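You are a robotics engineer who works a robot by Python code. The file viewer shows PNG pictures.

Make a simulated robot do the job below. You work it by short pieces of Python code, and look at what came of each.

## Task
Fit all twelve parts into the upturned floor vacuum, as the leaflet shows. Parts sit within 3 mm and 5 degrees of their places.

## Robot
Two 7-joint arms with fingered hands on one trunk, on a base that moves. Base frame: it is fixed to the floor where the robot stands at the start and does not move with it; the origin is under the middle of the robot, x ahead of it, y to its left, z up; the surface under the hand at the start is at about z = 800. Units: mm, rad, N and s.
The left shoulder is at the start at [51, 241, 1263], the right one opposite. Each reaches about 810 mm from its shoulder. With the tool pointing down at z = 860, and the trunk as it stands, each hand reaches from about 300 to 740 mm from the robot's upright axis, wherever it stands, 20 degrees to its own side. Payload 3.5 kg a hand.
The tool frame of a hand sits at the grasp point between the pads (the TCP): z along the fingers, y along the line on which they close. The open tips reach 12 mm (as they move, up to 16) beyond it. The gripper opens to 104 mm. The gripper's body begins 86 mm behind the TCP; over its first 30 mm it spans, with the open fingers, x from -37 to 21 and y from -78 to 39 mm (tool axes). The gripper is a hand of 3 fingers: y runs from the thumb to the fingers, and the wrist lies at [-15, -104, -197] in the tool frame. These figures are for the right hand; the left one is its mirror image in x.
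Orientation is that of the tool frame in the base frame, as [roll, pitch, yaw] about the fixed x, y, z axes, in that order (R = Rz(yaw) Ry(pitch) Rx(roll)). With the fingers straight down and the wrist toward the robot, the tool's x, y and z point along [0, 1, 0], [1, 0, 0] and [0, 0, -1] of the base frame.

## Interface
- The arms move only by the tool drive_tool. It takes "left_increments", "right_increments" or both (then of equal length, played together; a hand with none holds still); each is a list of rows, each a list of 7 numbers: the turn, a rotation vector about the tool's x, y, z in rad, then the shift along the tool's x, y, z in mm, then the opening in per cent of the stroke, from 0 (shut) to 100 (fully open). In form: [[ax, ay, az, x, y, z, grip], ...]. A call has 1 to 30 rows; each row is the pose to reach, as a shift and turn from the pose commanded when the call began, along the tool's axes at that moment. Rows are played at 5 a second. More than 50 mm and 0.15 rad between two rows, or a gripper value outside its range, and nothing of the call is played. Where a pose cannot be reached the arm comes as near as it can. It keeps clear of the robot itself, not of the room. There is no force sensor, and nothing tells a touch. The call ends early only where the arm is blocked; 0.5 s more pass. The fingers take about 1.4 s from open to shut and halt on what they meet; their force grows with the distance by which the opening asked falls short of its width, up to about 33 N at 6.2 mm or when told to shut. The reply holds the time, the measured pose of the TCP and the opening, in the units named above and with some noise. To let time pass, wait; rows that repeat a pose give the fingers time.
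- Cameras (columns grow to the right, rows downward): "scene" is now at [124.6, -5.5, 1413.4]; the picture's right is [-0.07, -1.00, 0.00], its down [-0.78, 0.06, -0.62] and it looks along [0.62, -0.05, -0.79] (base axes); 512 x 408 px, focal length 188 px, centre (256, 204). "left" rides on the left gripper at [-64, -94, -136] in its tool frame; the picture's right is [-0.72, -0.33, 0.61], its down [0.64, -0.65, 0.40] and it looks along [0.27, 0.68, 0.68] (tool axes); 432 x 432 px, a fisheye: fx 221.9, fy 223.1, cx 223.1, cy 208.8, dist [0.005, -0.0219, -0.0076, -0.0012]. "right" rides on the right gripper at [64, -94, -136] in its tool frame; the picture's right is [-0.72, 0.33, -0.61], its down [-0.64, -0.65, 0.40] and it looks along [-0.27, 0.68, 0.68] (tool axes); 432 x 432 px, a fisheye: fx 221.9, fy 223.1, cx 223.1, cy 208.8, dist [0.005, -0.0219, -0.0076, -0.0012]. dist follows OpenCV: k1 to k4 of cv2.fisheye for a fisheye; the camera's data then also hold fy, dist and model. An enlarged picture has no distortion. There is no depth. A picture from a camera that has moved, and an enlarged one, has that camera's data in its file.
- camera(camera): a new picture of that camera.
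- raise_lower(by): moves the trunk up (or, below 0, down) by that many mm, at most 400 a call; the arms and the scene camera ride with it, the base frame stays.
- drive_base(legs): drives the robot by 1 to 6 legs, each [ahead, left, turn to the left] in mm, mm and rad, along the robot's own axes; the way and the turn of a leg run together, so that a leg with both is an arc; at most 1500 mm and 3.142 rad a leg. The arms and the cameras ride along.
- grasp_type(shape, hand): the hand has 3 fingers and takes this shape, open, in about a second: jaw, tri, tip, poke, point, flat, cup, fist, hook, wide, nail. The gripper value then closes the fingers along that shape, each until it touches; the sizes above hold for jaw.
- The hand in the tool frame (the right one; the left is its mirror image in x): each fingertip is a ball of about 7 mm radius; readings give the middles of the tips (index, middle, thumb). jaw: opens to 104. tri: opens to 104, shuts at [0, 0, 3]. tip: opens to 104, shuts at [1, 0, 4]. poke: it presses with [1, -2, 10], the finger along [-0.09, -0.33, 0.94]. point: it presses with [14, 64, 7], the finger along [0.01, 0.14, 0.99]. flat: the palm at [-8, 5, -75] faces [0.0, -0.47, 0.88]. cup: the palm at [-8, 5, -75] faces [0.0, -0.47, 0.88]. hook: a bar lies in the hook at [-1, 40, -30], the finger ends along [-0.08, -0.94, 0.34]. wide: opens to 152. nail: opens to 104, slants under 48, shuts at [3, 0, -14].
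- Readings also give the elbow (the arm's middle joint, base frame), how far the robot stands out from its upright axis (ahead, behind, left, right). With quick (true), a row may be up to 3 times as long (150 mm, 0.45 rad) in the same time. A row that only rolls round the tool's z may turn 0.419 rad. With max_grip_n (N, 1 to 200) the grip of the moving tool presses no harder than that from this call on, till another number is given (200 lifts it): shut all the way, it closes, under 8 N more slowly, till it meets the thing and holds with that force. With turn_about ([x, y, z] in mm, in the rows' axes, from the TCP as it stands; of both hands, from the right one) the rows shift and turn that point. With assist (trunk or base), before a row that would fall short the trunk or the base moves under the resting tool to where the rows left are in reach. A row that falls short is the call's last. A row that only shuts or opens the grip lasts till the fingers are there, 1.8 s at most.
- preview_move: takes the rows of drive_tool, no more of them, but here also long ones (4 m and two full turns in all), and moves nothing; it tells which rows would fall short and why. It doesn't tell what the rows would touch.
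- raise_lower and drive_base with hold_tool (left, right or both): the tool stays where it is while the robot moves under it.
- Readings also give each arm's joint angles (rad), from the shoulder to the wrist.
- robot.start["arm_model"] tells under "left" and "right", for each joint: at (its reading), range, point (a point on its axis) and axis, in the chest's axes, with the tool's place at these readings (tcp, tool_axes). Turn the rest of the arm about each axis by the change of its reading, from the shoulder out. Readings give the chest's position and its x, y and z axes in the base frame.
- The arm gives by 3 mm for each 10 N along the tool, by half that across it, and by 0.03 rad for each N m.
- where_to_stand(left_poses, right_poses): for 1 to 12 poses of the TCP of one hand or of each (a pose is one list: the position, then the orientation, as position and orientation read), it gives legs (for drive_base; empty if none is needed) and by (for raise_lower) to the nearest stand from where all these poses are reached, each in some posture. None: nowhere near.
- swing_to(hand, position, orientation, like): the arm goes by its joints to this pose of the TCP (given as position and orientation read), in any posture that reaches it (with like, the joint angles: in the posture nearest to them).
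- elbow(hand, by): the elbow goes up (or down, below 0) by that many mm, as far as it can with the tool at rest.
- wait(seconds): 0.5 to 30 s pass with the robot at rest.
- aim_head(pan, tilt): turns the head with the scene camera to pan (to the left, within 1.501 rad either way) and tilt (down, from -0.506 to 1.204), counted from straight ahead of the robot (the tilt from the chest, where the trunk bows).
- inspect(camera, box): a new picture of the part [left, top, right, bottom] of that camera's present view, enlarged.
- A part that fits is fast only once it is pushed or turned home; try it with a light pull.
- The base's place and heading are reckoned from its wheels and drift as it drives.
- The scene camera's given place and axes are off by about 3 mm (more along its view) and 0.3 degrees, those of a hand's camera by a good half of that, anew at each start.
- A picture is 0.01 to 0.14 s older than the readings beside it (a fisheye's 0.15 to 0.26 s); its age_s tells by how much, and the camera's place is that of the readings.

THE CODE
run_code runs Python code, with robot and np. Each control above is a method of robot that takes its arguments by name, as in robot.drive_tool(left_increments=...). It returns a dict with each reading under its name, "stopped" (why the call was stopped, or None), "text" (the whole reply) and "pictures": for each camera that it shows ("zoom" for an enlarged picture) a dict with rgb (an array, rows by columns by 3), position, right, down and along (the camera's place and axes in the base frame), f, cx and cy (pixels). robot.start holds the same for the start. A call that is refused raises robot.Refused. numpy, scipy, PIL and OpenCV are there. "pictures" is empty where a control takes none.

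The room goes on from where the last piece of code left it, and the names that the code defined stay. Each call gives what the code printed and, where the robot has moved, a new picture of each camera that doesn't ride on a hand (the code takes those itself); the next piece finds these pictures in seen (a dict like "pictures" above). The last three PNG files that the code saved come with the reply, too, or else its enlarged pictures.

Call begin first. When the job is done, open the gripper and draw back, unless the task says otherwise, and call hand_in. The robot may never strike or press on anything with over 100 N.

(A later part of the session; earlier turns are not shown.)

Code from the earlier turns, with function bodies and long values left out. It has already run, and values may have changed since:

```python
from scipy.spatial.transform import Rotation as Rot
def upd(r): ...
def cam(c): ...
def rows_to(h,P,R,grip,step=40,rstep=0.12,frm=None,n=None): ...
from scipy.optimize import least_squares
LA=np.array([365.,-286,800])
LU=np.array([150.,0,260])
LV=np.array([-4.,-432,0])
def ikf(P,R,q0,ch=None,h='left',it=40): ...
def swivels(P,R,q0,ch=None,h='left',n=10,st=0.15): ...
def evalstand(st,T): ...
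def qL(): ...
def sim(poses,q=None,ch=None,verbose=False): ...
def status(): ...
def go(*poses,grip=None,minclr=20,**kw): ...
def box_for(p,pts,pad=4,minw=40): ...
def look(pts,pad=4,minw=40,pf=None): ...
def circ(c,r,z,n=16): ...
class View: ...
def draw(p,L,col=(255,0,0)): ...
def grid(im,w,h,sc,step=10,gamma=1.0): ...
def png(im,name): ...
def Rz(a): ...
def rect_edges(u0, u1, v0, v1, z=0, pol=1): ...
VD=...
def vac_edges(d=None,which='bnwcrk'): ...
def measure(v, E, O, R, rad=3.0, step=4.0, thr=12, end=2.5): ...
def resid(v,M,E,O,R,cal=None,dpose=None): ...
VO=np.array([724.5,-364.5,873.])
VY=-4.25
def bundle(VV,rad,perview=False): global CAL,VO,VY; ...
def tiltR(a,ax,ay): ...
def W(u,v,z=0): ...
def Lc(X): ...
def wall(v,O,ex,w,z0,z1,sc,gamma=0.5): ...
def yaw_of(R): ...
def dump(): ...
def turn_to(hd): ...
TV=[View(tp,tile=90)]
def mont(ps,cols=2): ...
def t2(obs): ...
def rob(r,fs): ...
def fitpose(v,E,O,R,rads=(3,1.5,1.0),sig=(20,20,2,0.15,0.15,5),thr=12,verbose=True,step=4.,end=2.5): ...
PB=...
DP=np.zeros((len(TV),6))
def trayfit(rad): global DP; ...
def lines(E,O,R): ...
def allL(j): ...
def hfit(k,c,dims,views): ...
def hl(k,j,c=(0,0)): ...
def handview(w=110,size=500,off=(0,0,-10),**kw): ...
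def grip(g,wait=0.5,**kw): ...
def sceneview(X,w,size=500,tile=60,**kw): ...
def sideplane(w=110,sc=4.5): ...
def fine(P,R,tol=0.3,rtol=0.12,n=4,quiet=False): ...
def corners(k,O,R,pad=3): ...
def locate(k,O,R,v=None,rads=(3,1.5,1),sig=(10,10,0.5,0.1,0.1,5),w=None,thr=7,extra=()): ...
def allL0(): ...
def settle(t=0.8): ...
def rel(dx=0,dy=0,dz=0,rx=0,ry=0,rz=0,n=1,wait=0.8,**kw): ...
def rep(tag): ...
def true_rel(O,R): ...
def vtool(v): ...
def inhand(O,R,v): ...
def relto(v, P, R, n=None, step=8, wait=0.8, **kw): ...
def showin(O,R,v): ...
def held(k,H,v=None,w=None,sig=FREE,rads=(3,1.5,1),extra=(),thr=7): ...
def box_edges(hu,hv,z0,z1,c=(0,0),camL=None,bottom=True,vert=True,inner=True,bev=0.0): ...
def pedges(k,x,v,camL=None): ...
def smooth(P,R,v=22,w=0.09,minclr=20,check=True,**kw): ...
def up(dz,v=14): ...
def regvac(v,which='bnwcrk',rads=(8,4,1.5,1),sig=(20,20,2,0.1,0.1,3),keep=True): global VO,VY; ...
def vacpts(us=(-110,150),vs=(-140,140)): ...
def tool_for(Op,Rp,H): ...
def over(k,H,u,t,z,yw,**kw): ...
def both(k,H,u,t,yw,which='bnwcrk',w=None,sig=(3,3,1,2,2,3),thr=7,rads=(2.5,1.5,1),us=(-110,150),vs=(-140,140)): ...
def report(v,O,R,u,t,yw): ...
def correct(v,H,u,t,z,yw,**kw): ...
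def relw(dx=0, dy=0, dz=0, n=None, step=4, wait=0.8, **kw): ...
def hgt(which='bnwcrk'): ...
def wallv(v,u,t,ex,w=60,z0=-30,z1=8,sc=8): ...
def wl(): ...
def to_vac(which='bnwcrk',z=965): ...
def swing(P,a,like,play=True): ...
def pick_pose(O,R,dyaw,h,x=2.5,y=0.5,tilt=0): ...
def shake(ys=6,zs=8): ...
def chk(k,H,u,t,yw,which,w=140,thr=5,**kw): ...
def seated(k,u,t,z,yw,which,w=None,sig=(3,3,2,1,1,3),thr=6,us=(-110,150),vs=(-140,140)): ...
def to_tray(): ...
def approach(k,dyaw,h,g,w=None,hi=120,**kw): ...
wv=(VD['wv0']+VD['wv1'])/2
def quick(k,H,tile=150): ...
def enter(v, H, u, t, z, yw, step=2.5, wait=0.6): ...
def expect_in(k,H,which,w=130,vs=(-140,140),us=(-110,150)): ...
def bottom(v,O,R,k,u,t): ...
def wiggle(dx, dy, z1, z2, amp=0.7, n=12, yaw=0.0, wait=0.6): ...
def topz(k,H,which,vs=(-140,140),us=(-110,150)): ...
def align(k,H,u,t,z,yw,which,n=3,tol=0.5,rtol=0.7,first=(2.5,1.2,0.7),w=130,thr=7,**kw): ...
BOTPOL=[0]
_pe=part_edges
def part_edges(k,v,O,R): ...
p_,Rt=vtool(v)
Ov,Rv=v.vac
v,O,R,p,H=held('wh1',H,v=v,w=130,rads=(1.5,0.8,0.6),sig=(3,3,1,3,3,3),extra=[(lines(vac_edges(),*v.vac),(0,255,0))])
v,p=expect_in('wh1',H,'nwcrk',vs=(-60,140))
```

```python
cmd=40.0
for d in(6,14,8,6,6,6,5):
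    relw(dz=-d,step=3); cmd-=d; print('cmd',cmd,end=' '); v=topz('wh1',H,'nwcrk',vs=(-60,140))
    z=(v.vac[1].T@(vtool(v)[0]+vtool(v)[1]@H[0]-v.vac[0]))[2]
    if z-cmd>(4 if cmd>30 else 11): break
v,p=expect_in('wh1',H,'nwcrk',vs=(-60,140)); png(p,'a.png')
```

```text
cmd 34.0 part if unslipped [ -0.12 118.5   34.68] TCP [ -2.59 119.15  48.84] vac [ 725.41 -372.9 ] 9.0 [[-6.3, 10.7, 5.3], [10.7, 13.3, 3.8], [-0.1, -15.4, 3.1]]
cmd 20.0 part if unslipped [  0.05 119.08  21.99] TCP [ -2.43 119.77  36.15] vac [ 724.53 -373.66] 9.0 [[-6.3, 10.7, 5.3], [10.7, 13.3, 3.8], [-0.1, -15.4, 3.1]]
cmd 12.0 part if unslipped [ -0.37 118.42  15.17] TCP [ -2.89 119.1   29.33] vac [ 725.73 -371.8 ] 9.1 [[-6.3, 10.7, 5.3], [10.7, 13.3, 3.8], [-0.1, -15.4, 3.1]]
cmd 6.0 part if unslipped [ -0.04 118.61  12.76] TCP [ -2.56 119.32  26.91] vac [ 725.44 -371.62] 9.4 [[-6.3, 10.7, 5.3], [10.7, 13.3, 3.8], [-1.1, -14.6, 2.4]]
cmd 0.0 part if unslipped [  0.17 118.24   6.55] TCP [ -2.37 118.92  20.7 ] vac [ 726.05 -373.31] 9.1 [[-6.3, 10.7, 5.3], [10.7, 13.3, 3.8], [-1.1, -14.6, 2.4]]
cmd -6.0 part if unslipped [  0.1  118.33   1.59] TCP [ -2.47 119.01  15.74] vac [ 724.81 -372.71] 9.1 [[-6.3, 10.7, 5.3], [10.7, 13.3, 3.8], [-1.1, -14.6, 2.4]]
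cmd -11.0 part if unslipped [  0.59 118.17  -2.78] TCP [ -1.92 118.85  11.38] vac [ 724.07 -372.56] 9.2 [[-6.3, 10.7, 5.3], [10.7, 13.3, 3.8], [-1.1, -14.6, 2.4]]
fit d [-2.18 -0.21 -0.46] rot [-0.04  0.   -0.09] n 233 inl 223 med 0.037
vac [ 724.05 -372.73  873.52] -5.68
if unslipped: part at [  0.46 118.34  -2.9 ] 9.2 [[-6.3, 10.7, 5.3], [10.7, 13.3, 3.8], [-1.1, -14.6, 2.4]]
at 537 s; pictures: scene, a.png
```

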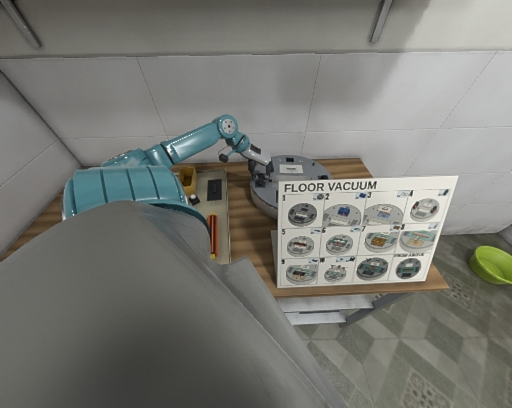

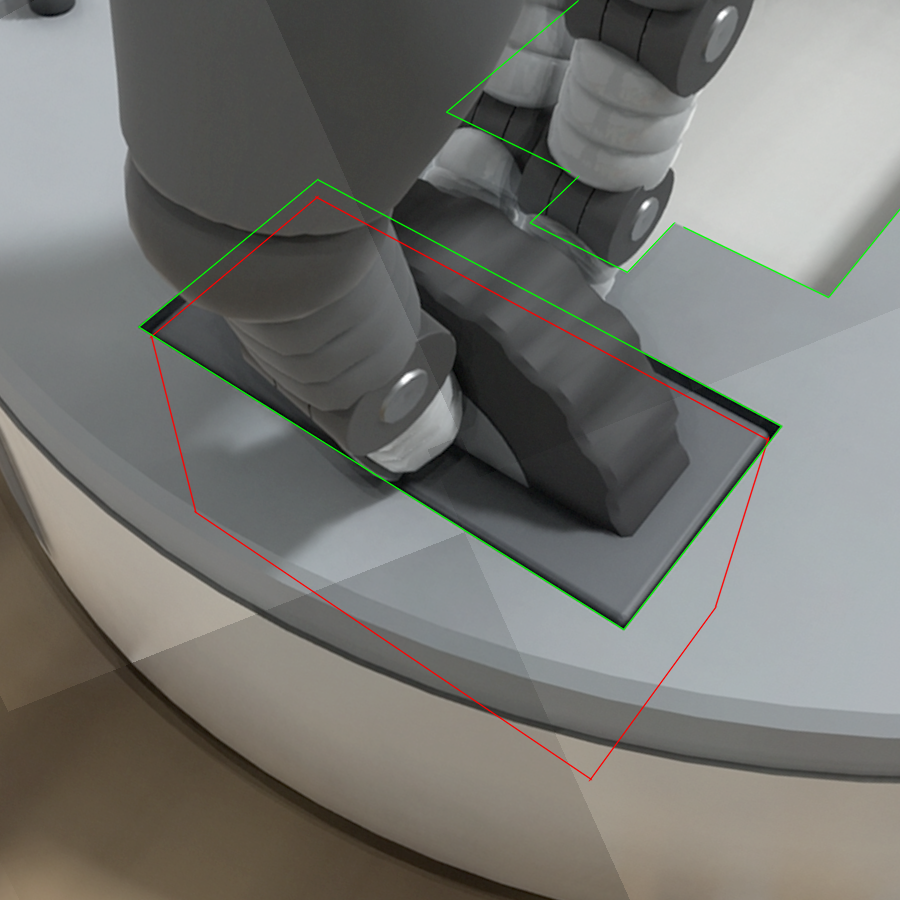

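```python
relw(dz=-4,step=2); v=topz('wh1',H,'nwcrk',vs=(-60,140))
relw(dz=12,step=4); v=topz('wh1',H,'nwcrk',vs=(-60,140))
relw(dz=4,step=2); v=topz('wh1',H,'nwcrk',vs=(-60,140))
relw(dz=-3); grip(35); relw(dz=45,step=9)
v=View(); v.add(corners('wh1',W(0,wv,0),Rz(VY-90)),90); v.add(vacpts(),150); regvac(v,'nwcrk',rads=(3,1.5,1))
png(v.persp(W(0,wv,0),130,700,gamma=0.6),'a.png')
png(np.hstack([wallv(v,-20,VD['wv0'],(-1,0,0),z0=-15),wallv(v,VD['wu'],wv,(0,-1,0),z0=-15)]),'b.png')
# roller geometry from the tray views
O=np.array([535.5,-87.5,829.]); 
png(mont([grid(TV[j].ortho(O-DP[j,:3],95,200,70,5),200,70,5,gamma=0.7) for j in(1,2,3)],1),'c.png')
```

```text
part if unslipped [  0.37 118.17  -3.1 ] TCP [ -2.13 118.83  11.05] vac [ 724.16 -372.69] 9.8 [[-6.3, 10.7, 5.3], [10.7, 13.3, 3.8], [0.0, -14.3, 3.1]]
part if unslipped [ -0.03 118.41  -2.55] TCP [ -2.46 119.08  11.62] vac [ 724.12 -373.12] 9.8 [[-4.3, 11.9, 4.6], [10.7, 13.3, 3.8], [0.4, -13.8, 2.5]]
part if unslipped [ -0.04 118.69  -1.96] TCP [ -2.44 119.33  12.22] vac [ 723.92 -372.82] 9.7 [[-4.3, 11.9, 4.6], [10.7, 13.3, 3.8], [0.4, -13.8, 2.5]]
grip 35 open 37.0 [[-6.0, 25.3, 3.8], [10.7, 25.7, 4.0], [-0.2, -26.8, 3.0]]
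fit d [ 0.92 -1.54 -1.47] rot [-0.05 -0.07  0.04] n 242 inl 236 med 0.042
vac [ 724.97 -374.26  872.51] -5.64
at 547 s; pictures: scene, a.png, b.png, c.png
```

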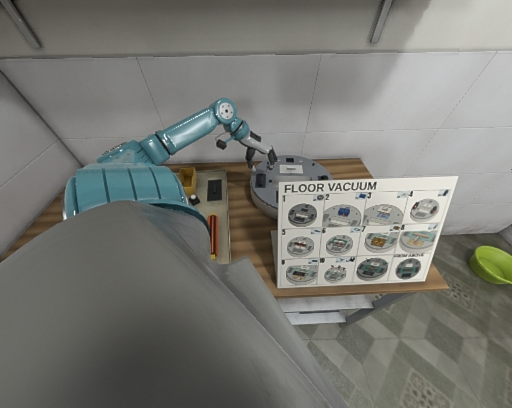

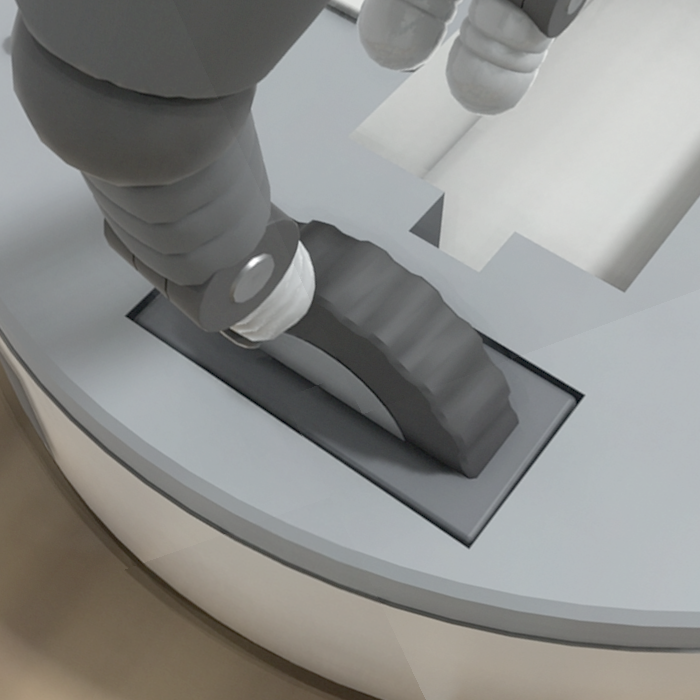

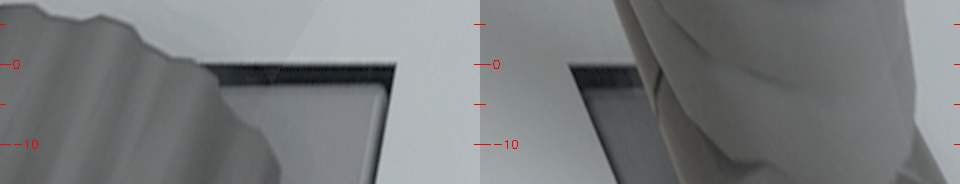

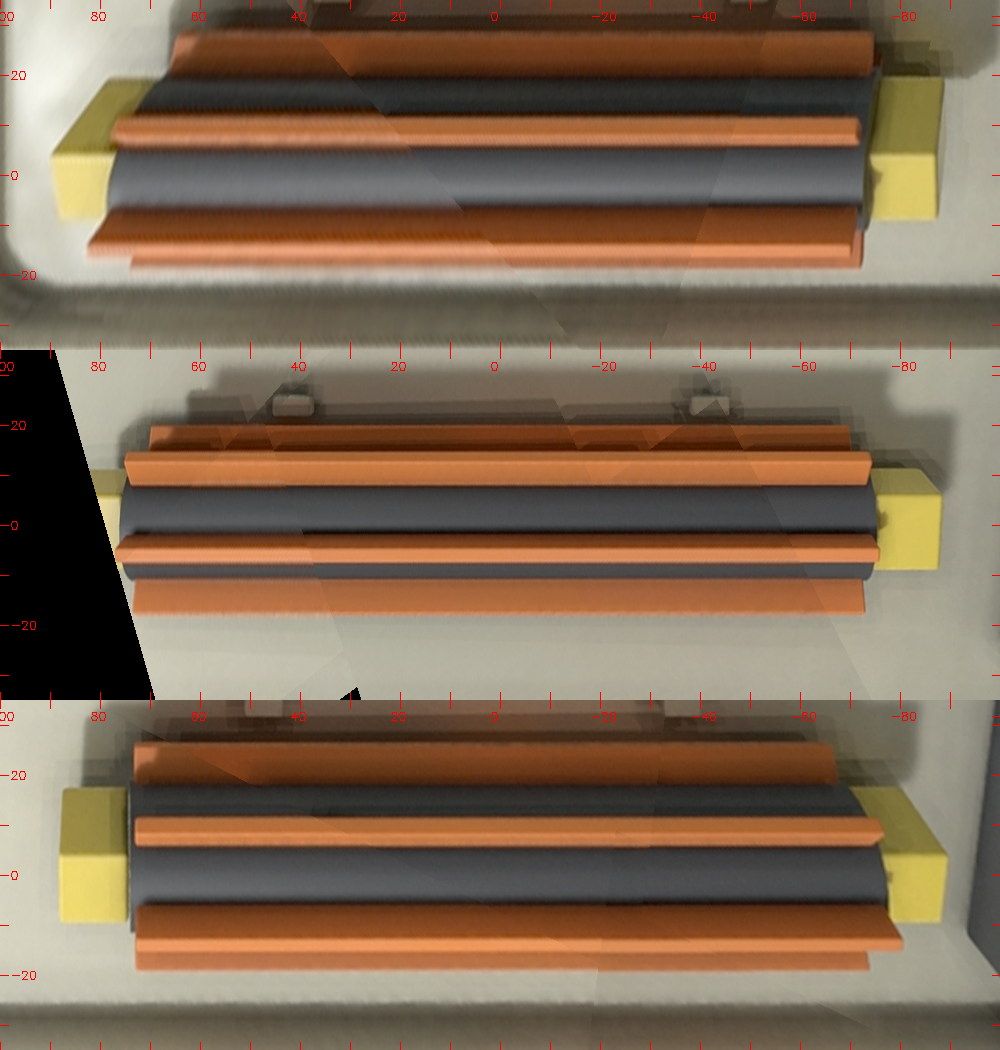

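```python
BOTPOL[0]=0
RD=dict(hb=7.7,L=87.5,L0=74.5,rf=19.5,tf=1.3,Lf=73.)
def Rx(a): return Rot.from_euler('x',a,degrees=True).as_matrix()
def roller_edges(camL,d=None,fins=True,blocks=True):
    d=d or RD; E=[]
    if blocks:
        for s in(-1,1):
            for e in box_edges((d['L']-d['L0'])/2,d['hb'],-d['hb'],d['hb'],c=(s*(d['L']+d['L0'])/2,0),camL=camL,inner=False,bev=0.5):
                if max(abs(e[0][0]),abs(e[1][0]))>d['L0']+2: E.append(e)
    if fins:
        th=np.degrees(np.arctan2(-camL[1],camL[2]))
        for k in range(6):
            rel_=(60*k-th+180)%360-180
            if abs(rel_)>125: continue
            Rk=Rx(60*k); cl=Rk.T@camL
            for e in box_edges(d['Lf'],d['tf'],11,d['rf'],camL=cl,inner=False,bev=0.5,vert=False):
                if abs(e[0][0]-e[1][0])>50 and e[0][2]>15: E.append((Rk@e[0],Rk@e[1],Rk@e[2],0))
    return E
x=np.array([535.7,-88.6,823.5,5.0,0.0])
def rpose(x): return x[:3],Rz(x[3])@Rx(x[4])
def rshow():
    ims=[]
    for j in(1,2,3,4):
        O,R=rpose(x); O=O-DP[j,:3]; L=[(lines(roller_edges(R.T@(TV[j].frame()[0]-O)),O,R),(0,0,255))]
        for s in(1,-1): ims.append(TV[j].persp(O+R@[s*76,0,0],55,330,lines=L,gamma=0.8))
    return mont(ims,4)
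png(rshow(),'a.png')
```

```text
at 547 s; pictures: a.png
```

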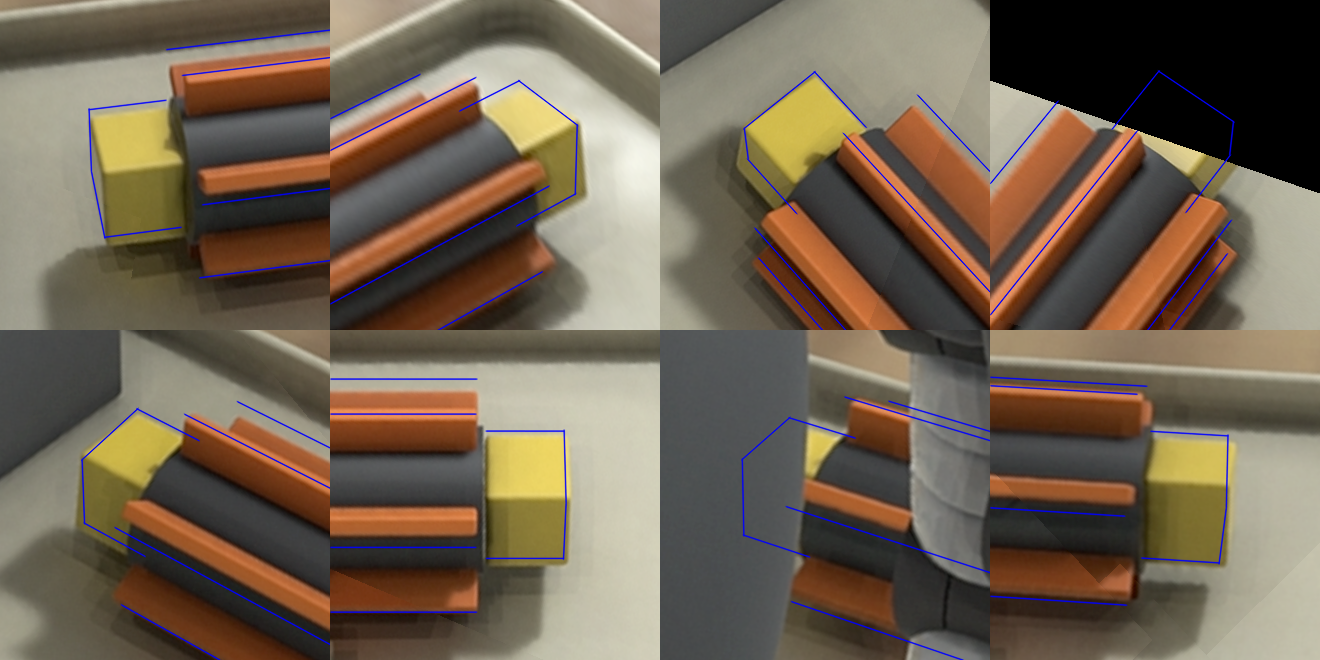

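```python
RD.update(off=0.0,rf=18.5)
def roller_edges(camL,d=None,fins=True,blocks=True,keep=None):
    d=d or RD; E=[]
    if blocks:
        for s in(-1,1):
            for e in box_edges((d['L']-d['L0'])/2,d['hb'],-d['hb'],d['hb'],c=(s*(d['L']+d['L0'])/2,0),camL=camL,inner=False,bev=0.5):
                if max(abs(e[0][0]),abs(e[1][0]))>d['L0']+2: E.append(e)
    if fins:
        th=np.degrees(np.arctan2(-camL[1],camL[2]))
        for k in range(6):
            rel_=(60*k-th+180)%360-180
            if abs(rel_)>112: continue
            Rk=Rx(60*k+d['off']); cl=Rk.T@camL
            for e in box_edges(d['Lf'],d['tf'],11,d['rf'],camL=cl,inner=False,bev=0.5,vert=False):
                if abs(e[0][0]-e[1][0])>50 and e[0][2]>15: E.append((Rk@e[0],Rk@e[1],Rk@e[2],0))
    return E
def rfit(rad,fins,names):
    global x
    D=[]
    for j in(0,1,2,3,4):
        O,R=rpose(x); O=O-DP[j,:3]; cl=R.T@(TV[j].frame()[0]-O); E=roller_edges(cl,fins=fins)
        M=measure(TV[j],E,O,R,rad,thr=8,step=2.5 if not fins else 4,end=1.5); D.append((j,cl,M,len(E)))
    y0=np.concatenate([x,[RD[n] for n in names]])
    def f(y):
        d=dict(RD); d.update(zip(names,y[5:])); O,R=rpose(y); r=[]
        for j,cl,M,n in D:
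            E=roller_edges(cl,d,fins=fins)
            r.append(rob(resid(TV[j],M,E,O-DP[j,:3],R),max(0.2,rad/6)) if len(E)==n else np.ones(len(M)))
        return np.concatenate(r+[0.05*(y-y0)])
    s=least_squares(f,y0); x=s.x[:5]; RD.update(zip(names,s.x[5:].round(2).tolist())); print(x,RD,np.median(abs(s.fun)))
rfit(2,False,['hb','L']); rfit(1,False,['hb','L'])
best=[]
for off in np.arange(-12,13,2.):
    for rf in(17.5,18,18.5,19,19.5):
        d=dict(RD,off=off,rf=rf); n=0
        for j in(1,2,3):
            O,R=rpose(x); O=O-DP[j,:3]; E=roller_edges(R.T@(TV[j].frame()[0]-O),d,blocks=False)
            M=measure(TV[j],E,O,R,0.5,thr=12,step=25); n+=len(M)
        best.append((n,off,rf))
best.sort(reverse=True); print(best[:5]); RD.update(off=best[0][1],rf=best[0][2])
rfit(0.8,True,['hb','L','rf','off','tf'])
png(rshow(),'a.png')
```

```text
[535.13 -87.41 823.5    5.02   8.24] {'hb': 7.86, 'L': 87.64, 'L0': 74.5, 'rf': 18.5, 'tf': 1.3, 'Lf': 73.0, 'off': 0.0} 0.21680258823801302
[535.15 -87.44 823.39   5.05   9.71] {'hb': 7.86, 'L': 87.67, 'L0': 74.5, 'rf': 18.5, 'tf': 1.3, 'Lf': 73.0, 'off': 0.0} 0.15308554640546312
[(47, np.float64(0.0), 19), (43, np.float64(-2.0), 19), (38, np.float64(-2.0), 18.5), (37, np.float64(0.0), 18.5), (36, np.float64(6.0), 19)]
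[535.1  -87.29 823.63   4.99  10.15] {'hb': 7.85, 'L': 87.61, 'L0': 74.5, 'rf': 18.9, 'tf': 1.49, 'Lf': 73.0, 'off': -0.58} 0.10474443136386002
at 547 s; pictures: a.png
```

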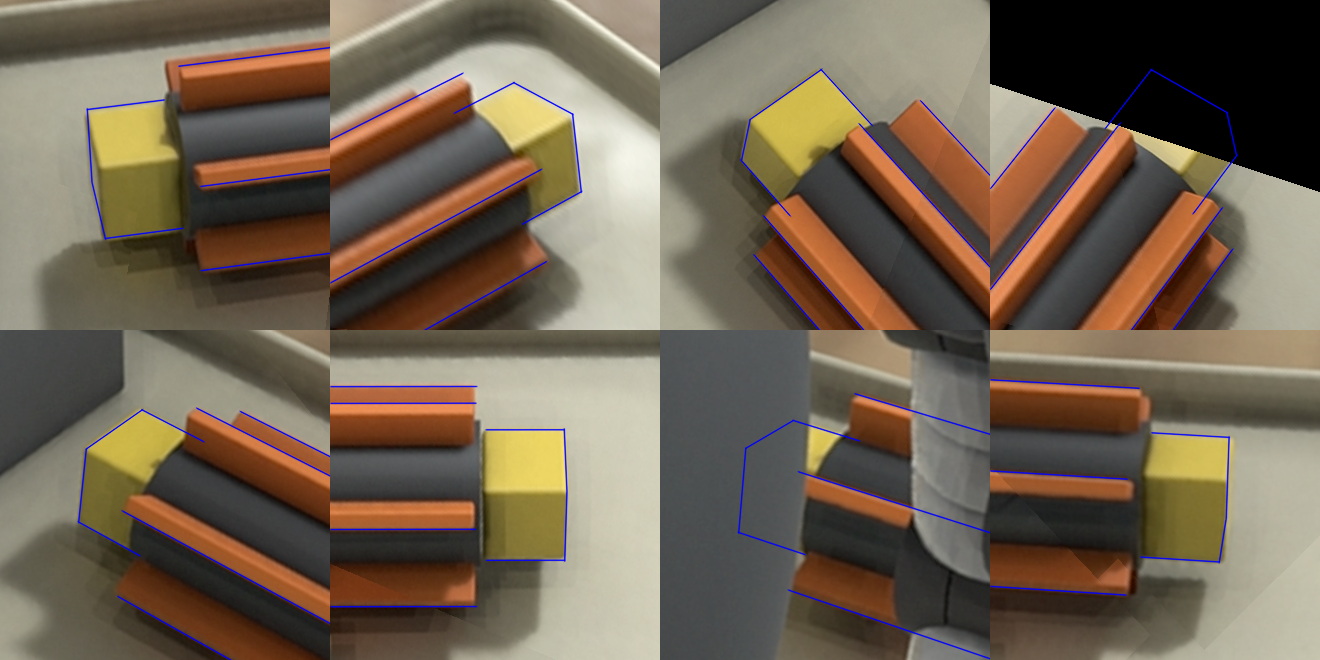

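```python
RD['off']=0.0; RX=x.copy()
O,R=rpose(RX); R0r=Rz(RX[3])
for j in(1,2,3,4):
    o=R0r.T@(TV[j].frame()[0]+DP[j,:3]-O); print(j,'cam',o)
ims=[grid(TV[j].ortho(O-DP[j,:3]+R0r@[0,-40,0]+[0,0,z-O[2]],95,60,50,6),60,50,6) for z in(812,816) for j in(2,3,4)]
png(mont(ims,3),'a.png')
to_tray(); grip(48)
```

```text
1 cam [117.25 236.29 260.16]
2 cam [  6.54  59.07 267.73]
3 cam [-75.65 203.82 260.43]
4 cam [-107.72  314.5   239.07]
TCP [ 731.3 -254.3  959.9] yaw -93.62 tilt [ 1.14 -2.86] open 37.0 | q [-0.22  1.19  0.59  1.7   1.65 -1.25 -0.71] elb [567.9, 67.9, 1095.9] clr [183.52 142.73 137.01]
TCP [ 702.6 -200.6  964.6] yaw -50.06 tilt [-0.07 -0.01] open 37.0 | q [-0.47  0.92  0.92  2.18  1.08 -1.39  0.22] elb [510.0, 106.0, 1051.9] clr [120.03 150.36 196.08]
base [82.6, -152.6, -0.444] None
TCP [620.7 156.  964.4] yaw -15.51 tilt [ 0.25 -0.31] open 37.0 | q [-0.47  0.92  0.93  2.18  1.08 -1.38  0.22] elb [289.2, 299.5, 1050.3] clr [379.47 150.17 257.04]
grip 48 open 48.3 [[-5.8, 31.5, 4.6], [11.2, 32.9, 4.2], [0.6, -32.7, 2.7]]
at 556 s; pictures: scene, a.png
```

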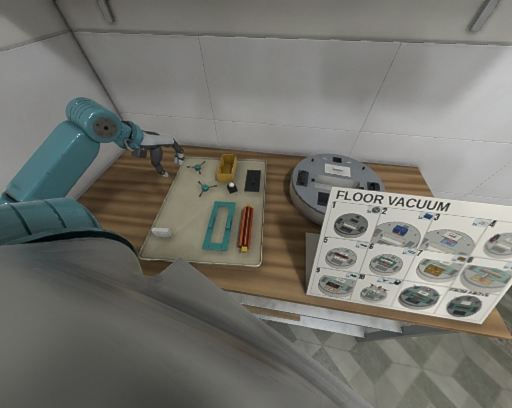

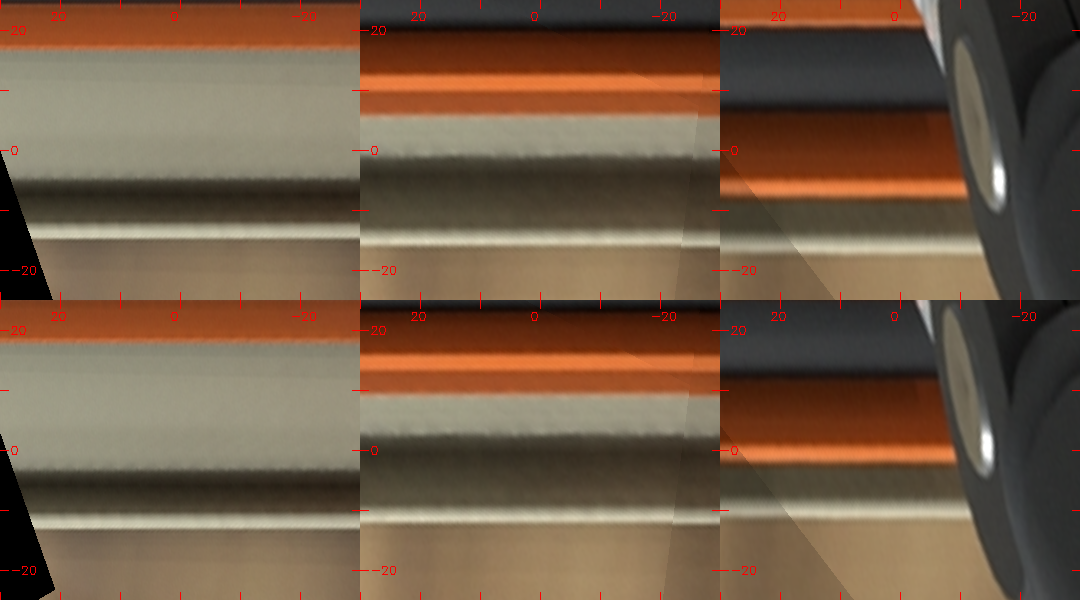

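```python
PB['rol']=[*RX[:3],RX[3],87.6,19,19]
_pe2=part_edges; SPECIAL={'rol':lambda camL:roller_edges(camL)}
def part_edges(k,v,O,R):
    if k in SPECIAL: return SPECIAL[k](R.T@(v.frame()[0]-O))
    return _pe2(k,v,O,R)
def corners(k,O,R,pad=3):
    x=PB[k]; n=5 if x[4]>55 else 2
    return np.array([O+R@[a*(x[4]+pad),b*(x[5]+pad),z] for a in np.linspace(-1,1,n) for b in(-1,1) for z in(18 if k=='rol' else 10,-x[6])])
G90=np.array([[1,0,0],[0,-1,0],[0,0,-1.]])   # tool axes in the part frame: closing across v, thumb on +v
def grasp_for(O,R,G,t): Rt=R@G; return O-Rt@np.array(t,float),Rt
O,R=rpose(RX)
smooth([O[0],O[1]+10,940],R@G90,v=30,w=0.1); smooth(*grasp_for(O,R,G90,(1.5,0,45))); settle()
v,O,R,p=locate('rol',O,R,rads=(3,1.2,0.7),sig=(10,10,1.5,2,2,5),w=230,thr=10); showin(O,R,v); png(p,'a.png')
```

```text
TCP [535.2 -77.3 940.4] yaw -85.05 tilt [-0.75  9.98] open 48.2 | q [-0.6   2.01  0.42  2.27  1.67 -0.62 -0.16] elb [467.7, 229.6, 1281.4] clr [141.46 116.35 339.55]
TCP [533.9 -96.3 867.3] yaw -85.07 tilt [-0.86 10.03] open 48.2 | q [-0.91  2.17  0.45  2.18  1.37 -0.4   0.11] elb [505.5, 183.7, 1263.0] clr [139.2   43.28 338.91]
fit d [ 0.87 -2.27 -0.62] rot [-0.73  0.04 -0.  ] n 169 inl 165 med 0.014
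rol at [535.98 -89.56 823.01] yaw 4.98 tilt [ 0.91 -9.33]
in hand [ 1.46  3.05 44.62] z-axis [ 0.07 -0.77] x-axis yaw 0.02
at 562 s; pictures: scene, a.png
```

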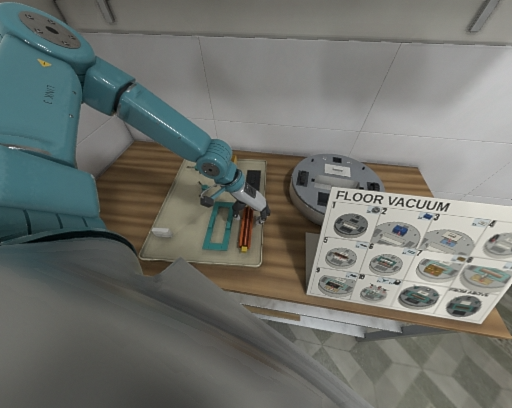

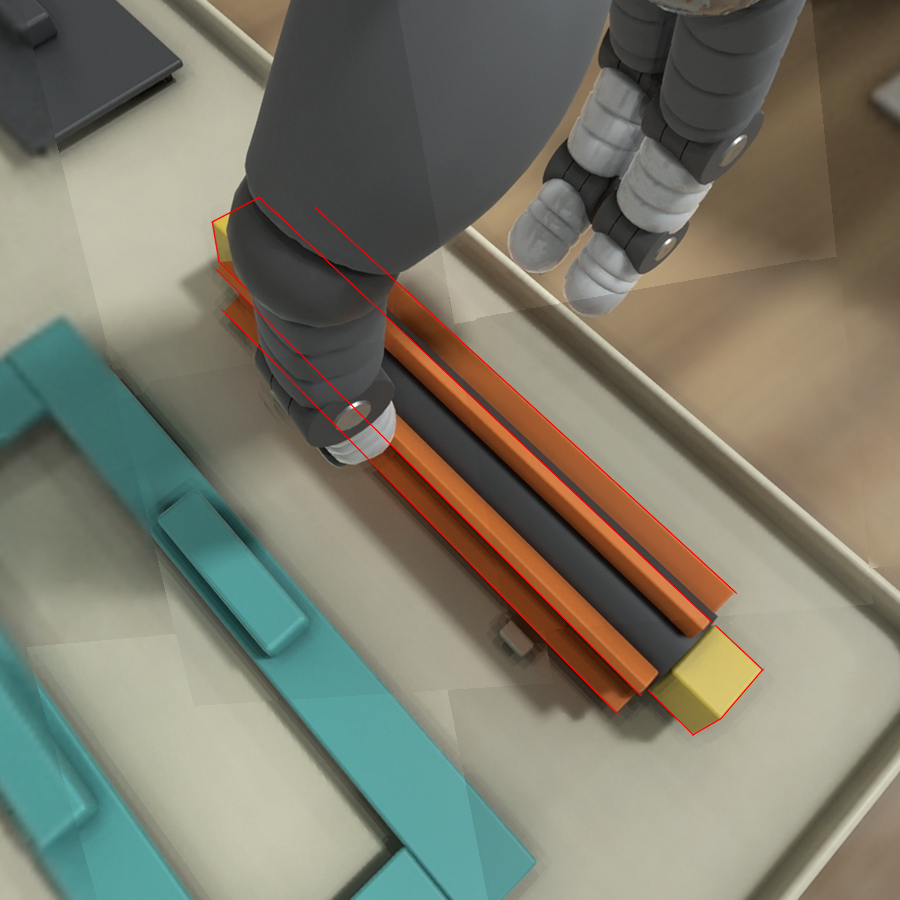

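```python
r=upd(robot.elbow(hand='left',by=-170)); print(r['stopped']); settle(); status()
v,O,R,p=locate('rol',O,R,rads=(3,1.2,0.7),sig=(10,10,1.5,2,2,5),w=230,thr=10); showin(O,R,v)
relto(v,*grasp_for(O,R,G90,(1.5,0.3,5.5)),step=6); status()
v,O,R,p=locate('rol',O,R,rads=(3,1.2,0.7),sig=(10,10,1.5,2,2,5),w=230,thr=10); H=showin(O,R,v); png(p,'a.png')
```

```text
None
TCP [533.9 -96.2 867.4] yaw -85.07 tilt [-0.86 10.03] open 48.2 | q [-1.12  2.    0.77  2.19  1.36 -0.61  0.01] elb [496.3, 217.9, 1215.0] clr [139.47  43.5  338.48]
fit d [ 0.19 -0.03  0.14] rot [ 0.01  0.1  -0.03] n 167 inl 163 med 0.023
rol at [536.17 -89.59 823.16] yaw 4.95 tilt [ 1.01 -9.35]
in hand [ 1.54  3.08 44.47] z-axis [ 0.17 -0.75] x-axis yaw 0.07
rel [ 0.06  2.71 38.97] [-0.75 -0.16  0.07]
TCP [531.9 -91.3 828.1] yaw -85.13 tilt [-0.82  9.64] open 48.2 | q [-1.14  2.11  0.59  2.12  1.21 -0.4   0.14] elb [511.7, 187.2, 1223.6] clr [153.34   3.64 340.54]
fit d [-1.16  0.78  0.88] rot [-0.03 -0.28  0.09] n 154 inl 150 med 0.041
rol at [535.01 -88.8  824.03] yaw 5.04 tilt [ 0.75 -9.32]
in hand [1.92 0.7  5.12] z-axis [ 0.04 -0.24] x-axis yaw -0.0
at 567 s; pictures: scene, a.png
```

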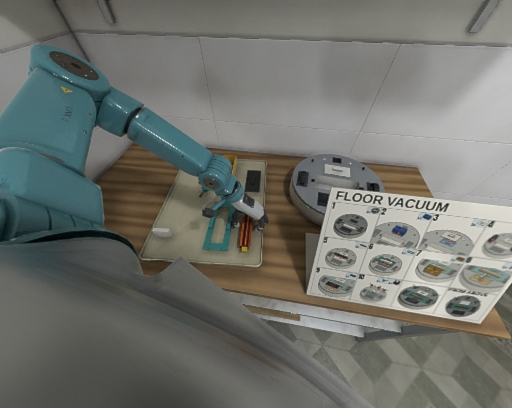

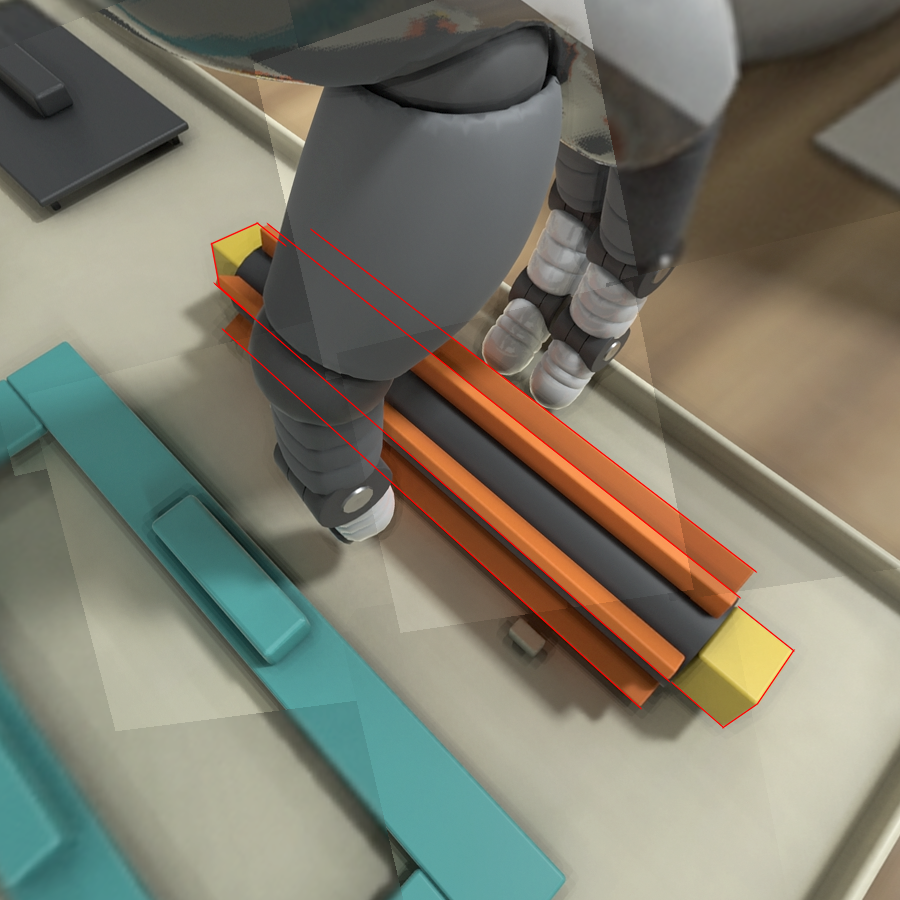

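```python
grip(0,max_grip_n=10,wait=1)
v,O,R,p,H=held('rol',H,w=230,thr=10,rads=(3,1.2,0.7),sig=(3,3,2,8,4,4)); png(p,'a.png')
relw(dz=12,step=2.5)
v,O,R,p,H=held('rol',H,w=230,thr=10,rads=(3,1.2,0.7),sig=(3,3,2,8,4,4)); png(p,'b.png')
```

```text
grip 0 open 32.5 [[-6.3, 22.1, 3.9], [10.2, 21.5, 4.2], [-1.0, -25.0, 2.8]]
fit d [-0.12  0.67 -0.16] rot [ 0.31 -0.06  0.82] n 161 inl 156 med 0.034
rol at [534.89 -88.01 823.95] yaw 5.84 tilt [ 0.82 -9.62]
in hand [1.86 0.06 5.4 ] z-axis [0.09 0.06] x-axis yaw -0.83
32.5 [[-6.3, 22.1, 3.9], [10.2, 21.5, 4.2], [-1.0, -25.0, 2.8]]
fit d [-0.12 -0.05 -0.14] rot [-0.15  0.32  0.3 ] n 159 inl 152 med 0.028
rol at [534.27 -88.41 834.91] yaw 6.02 tilt [ 1.62 -9.32]
in hand [1.74 0.12 5.53] z-axis [ 0.47 -0.07] x-axis yaw -1.07
32.8 [[-6.3, 22.1, 3.9], [10.2, 21.5, 4.2], [-1.0, -25.0, 2.8]]
at 572 s; pictures: scene, a.png, b.png
```

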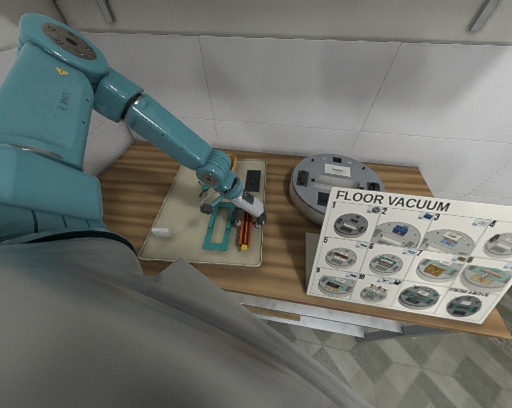

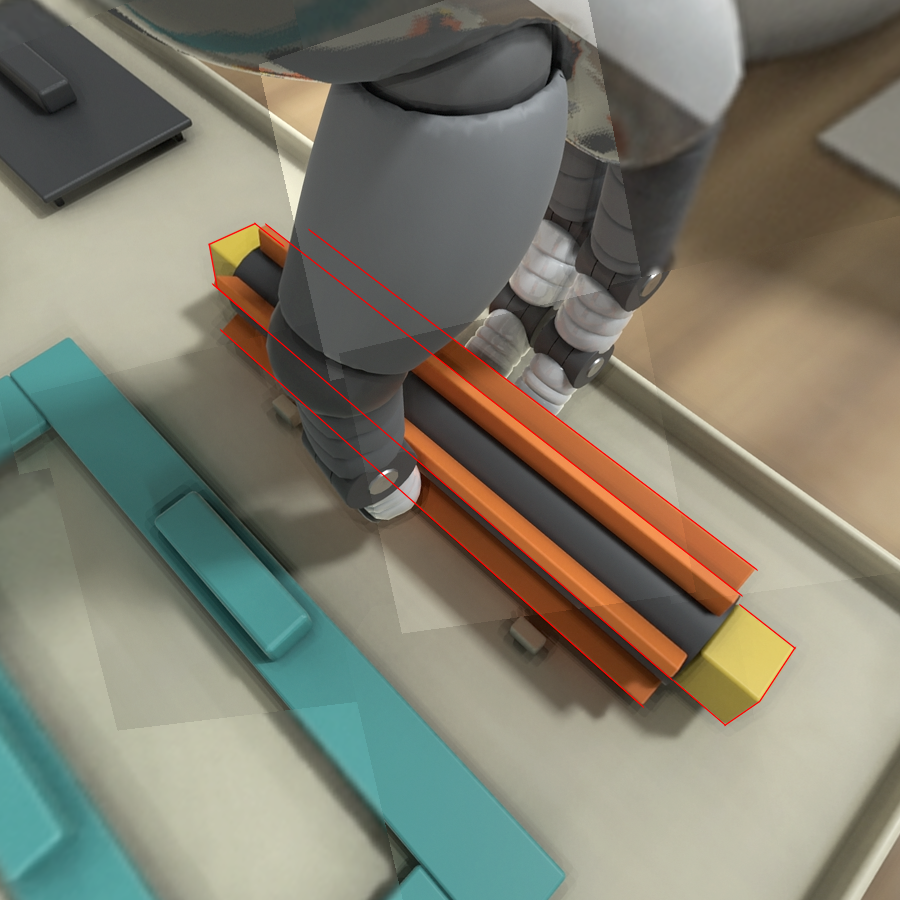

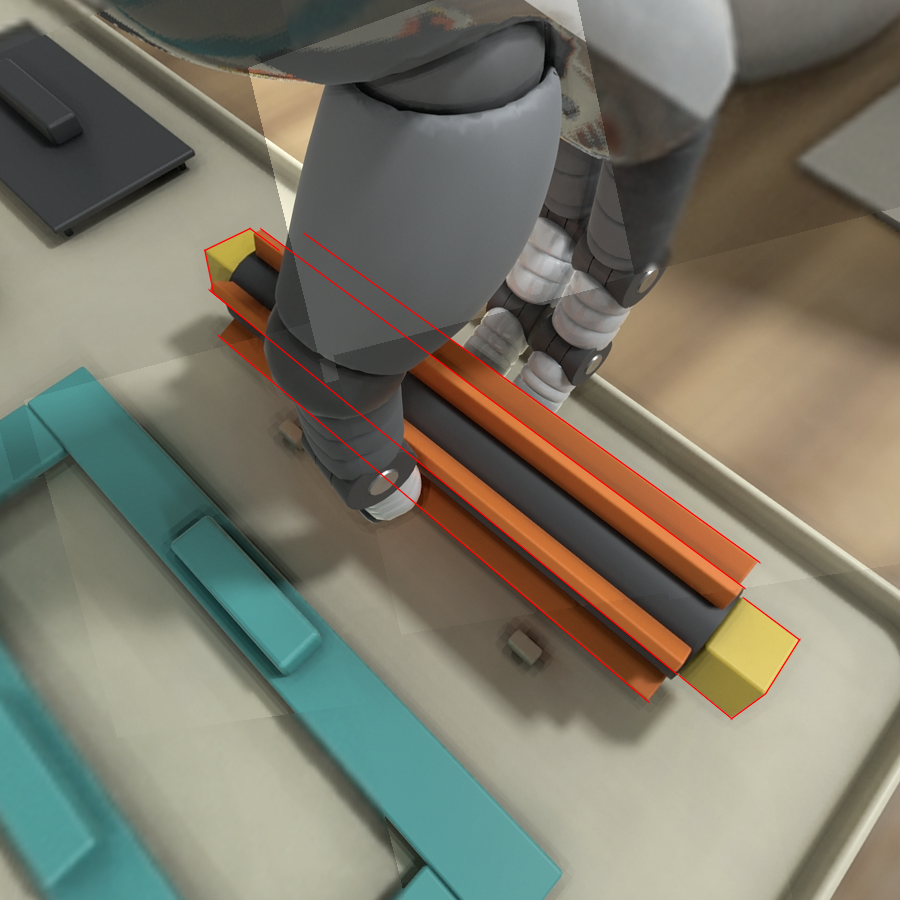

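```python
RK=dict(w=230,thr=10,rads=(3,1.2,0.7),sig=(3,3,2,8,4,4))
shake(5,8)
v,O,R,p,H=held('rol',H,**RK); settle(6)
v,O,R,p,H=held('rol',H,**RK); png(p,'a.png')
```

```text
fit d [0.11 0.01 0.01] rot [ 0.12  0.07 -0.25] n 162 inl 152 med 0.029
rol at [534.68 -88.23 835.33] yaw 5.77 tilt [ 1.66 -9.44]
in hand [1.85 0.12 5.52] z-axis [0.49 0.07] x-axis yaw -0.81
32.9 [[-6.3, 22.1, 3.9], [10.2, 21.5, 4.2], [-0.2, -25.2, 2.8]]
fit d [ 0.04  0.19 -0.1 ] rot [ 0.39 -0.9  -0.01] n 157 inl 152 med 0.029
rol at [534.72 -88.04 835.22] yaw 5.76 tilt [ 0.77 -9.83]
in hand [ 1.91 -0.04  5.65] z-axis [-0.42  0.38] x-axis yaw -0.95
32.3 [[-6.3, 22.1, 3.9], [10.2, 21.5, 4.2], [-0.2, -25.2, 2.8]]
at 584 s; pictures: scene, a.png
```

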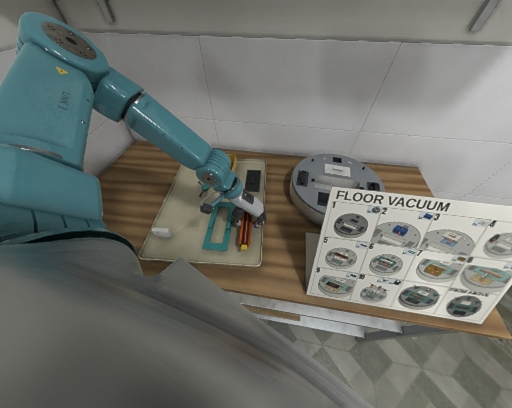

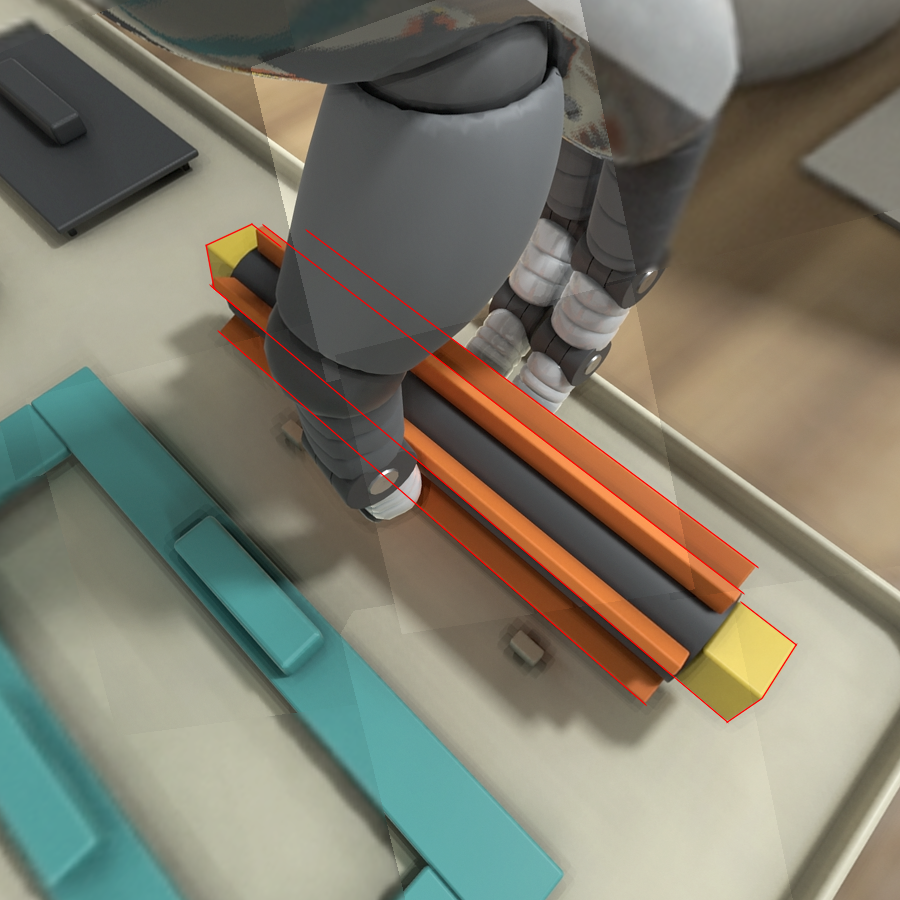

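```python
up(110)
smooth((570,40,965),-60,w=0.07)
r=upd(robot.elbow(hand='left',by=-280)); print(r['stopped']); status()
v=to_vac(which='nwcrk')
v,O,R,p,H=held('rol',H,**RK)
sv=View(None,camname='scene'); sv.add(np.array([LA,LA+LU,LA+LU+[0,-100,0],LA+[0,-100,0]]),84)
pl1=sv.persp(LA+LU/2,400,800,lines=[([(LA,LA+LU),(LA+LU,LA+LU+LV),(LA,LA+LV)],(255,0,0)),(lines(vac_edges(),VO,Rz(VY)),(0,255,0))]); png(pl1,'a.png')
for z in(40,5):
    P,Rt=tool_for(W(0,0,z),Rz(VY+90),H); print(sim([(P+[0,0,40],Rt),(P,Rt)],verbose=True))
```

```text
TCP [532.6 -90.4 951.4] yaw -85.12 tilt [-1.09  9.39] open 32.3 | q [-0.54  2.12  0.35  2.27  1.77 -0.53 -0.16] elb [470.8, 210.7, 1307.3] clr [127.9  126.79 338.85]
TCP [570.8  40.8 963.5] yaw -60.09 tilt [-0.1   0.05] open 32.2 | q [ 0.52  2.02 -0.8   2.26  1.98 -0.41 -0.44] elb [352.8, 299.3, 1303.8] clr [278.02 149.79 333.11]
None
TCP [570.6  40.  964.3] yaw -60.09 tilt [-0.1   0.05] open 32.2 | q [ 2.73  2.08 -2.42  2.26  1.46 -1.3  -0.26] elb [323.7, 303.4, 1070.1] clr [277.29 148.85 334.5 ]
TCP [617.2 155.5 964.9] yaw -15.17 tilt [-0.1  -0.03] open 32.2 | q [ 2.47  2.16 -2.13  2.2   1.13 -1.27  0.29] elb [280.7, 316.6, 1078.0] clr [379.85 150.26 262.52]
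base [87.0, -152.9, -1.039] None
TCP [ 698.8 -195.2  964. ] yaw -49.38 tilt [ 0.02 -0.03] open 32.2 | q [ 2.47  2.16 -2.13  2.2   1.13 -1.27  0.29] elb [507.9, 126.9, 1078.7] clr [120.85 149.05 199.62]
fit d [-1.66 -0.74 -0.25] rot [ 0.07  0.04 -0.16] n 254 inl 245 med 0.064
vac [ 723.31 -375.    873.73] -5.8
fit d [ 0.12  0.37 -0.67] rot [-0.61 -0.43 -0.23] n 161 inl 154 med 0.039
rol at [ 699.89 -194.12  957.68] yaw 41.47 tilt [-0.36  0.03]
in hand [ 2.24 -0.25  6.32] z-axis [-0.35 -0.36] x-axis yaw -0.73
31.4 [[-6.3, 22.1, 3.9], [10.2, 21.5, 4.2], [-0.2, -25.2, 2.8]]
  [ 723.35 -377.22  960.32] [ 2.32  1.04 -2.49  1.86  1.08 -1.22  1.84] elb [ 621.3   -92.77 1270.02] [ 79.38 145.94 154.05]
  [ 723.35 -377.22  920.32] [ 2.22  1.01 -2.51  1.83  1.01 -1.15  1.92] elb [ 624.09 -106.15 1256.69] [ 57.07 105.94 154.03]
(array([ 2.22,  1.01, -2.51,  1.83,  1.01, -1.15,  1.92]), array([ 57.07, 105.94, 154.03,   0.  ]), np.float64(0.28743696823359516))
  [ 723.35 -377.22  925.32] [ 2.22  1.02 -2.49  1.84  1.01 -1.17  1.91] elb [ 624.35 -103.09 1256.19] [ 59.25 110.94 154.05]
  [ 723.35 -377.22  885.32] [ 2.11  0.99 -2.5   1.79  0.94 -1.1   1.99] elb [ 626.13 -118.37 1241.18] [ 47.38  70.94 154.03]
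(array([ 2.11,  0.99, -2.5 ,  1.79,  0.94, -1.1 ,  1.99]), array([ 47.38,  70.94, 154.03,   0.  ]), np.float64(0.23015632191703628))
at 599 s; pictures: scene, a.png
```

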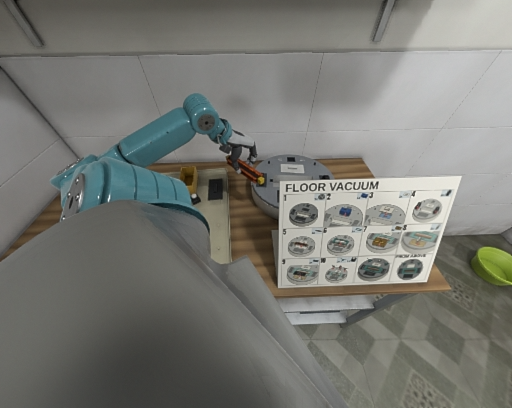

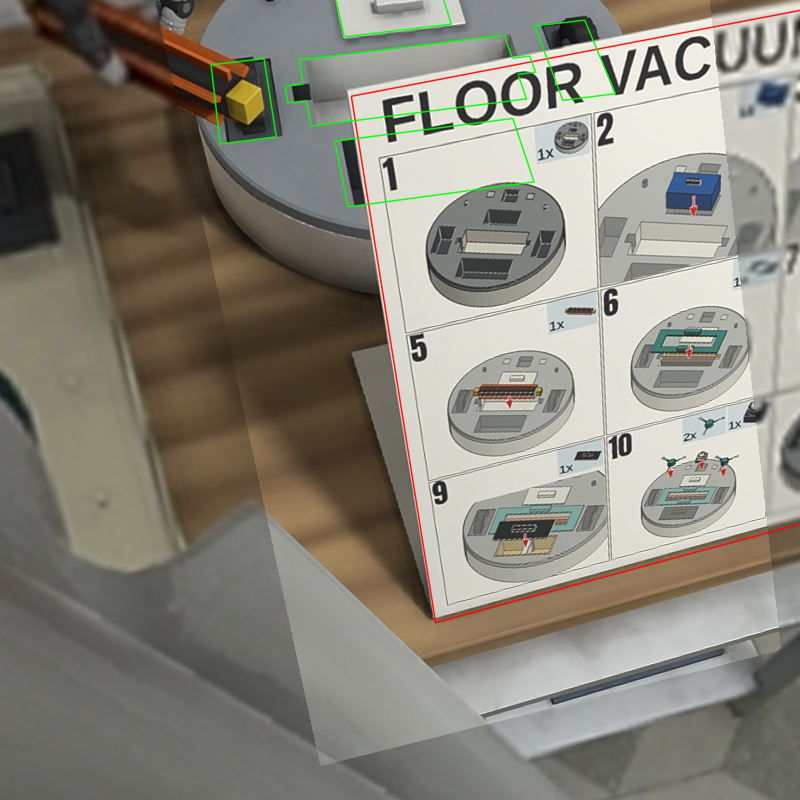

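```python
LA=LA+[5,9,2]
P,Rt=tool_for(W(0,0,62),Rz(VY+90),H)
print(robot.preview_move(left_increments=rows_to('left',P,Rt,0))['text'])
smooth(P+[0,0,15],Rt,w=0.07)
```

```text
every row is in reach
left fingertips at the last pose, as now bent (base frame): [[745.0, -385.0, 938.0], [746.0, -368.0, 938.0], [699.0, -374.0, 939.0]]
TCP [ 724.1 -376.8  956.8] yaw -6.23 tilt [-0.39 -0.13] open 31.9 | q [ 2.12  1.14 -2.19  1.86  1.01 -1.35  1.76] elb [627.0, -80.3, 1228.9] clr [ 72.52 143.95 153.75]
at 603 s; pictures: scene
```

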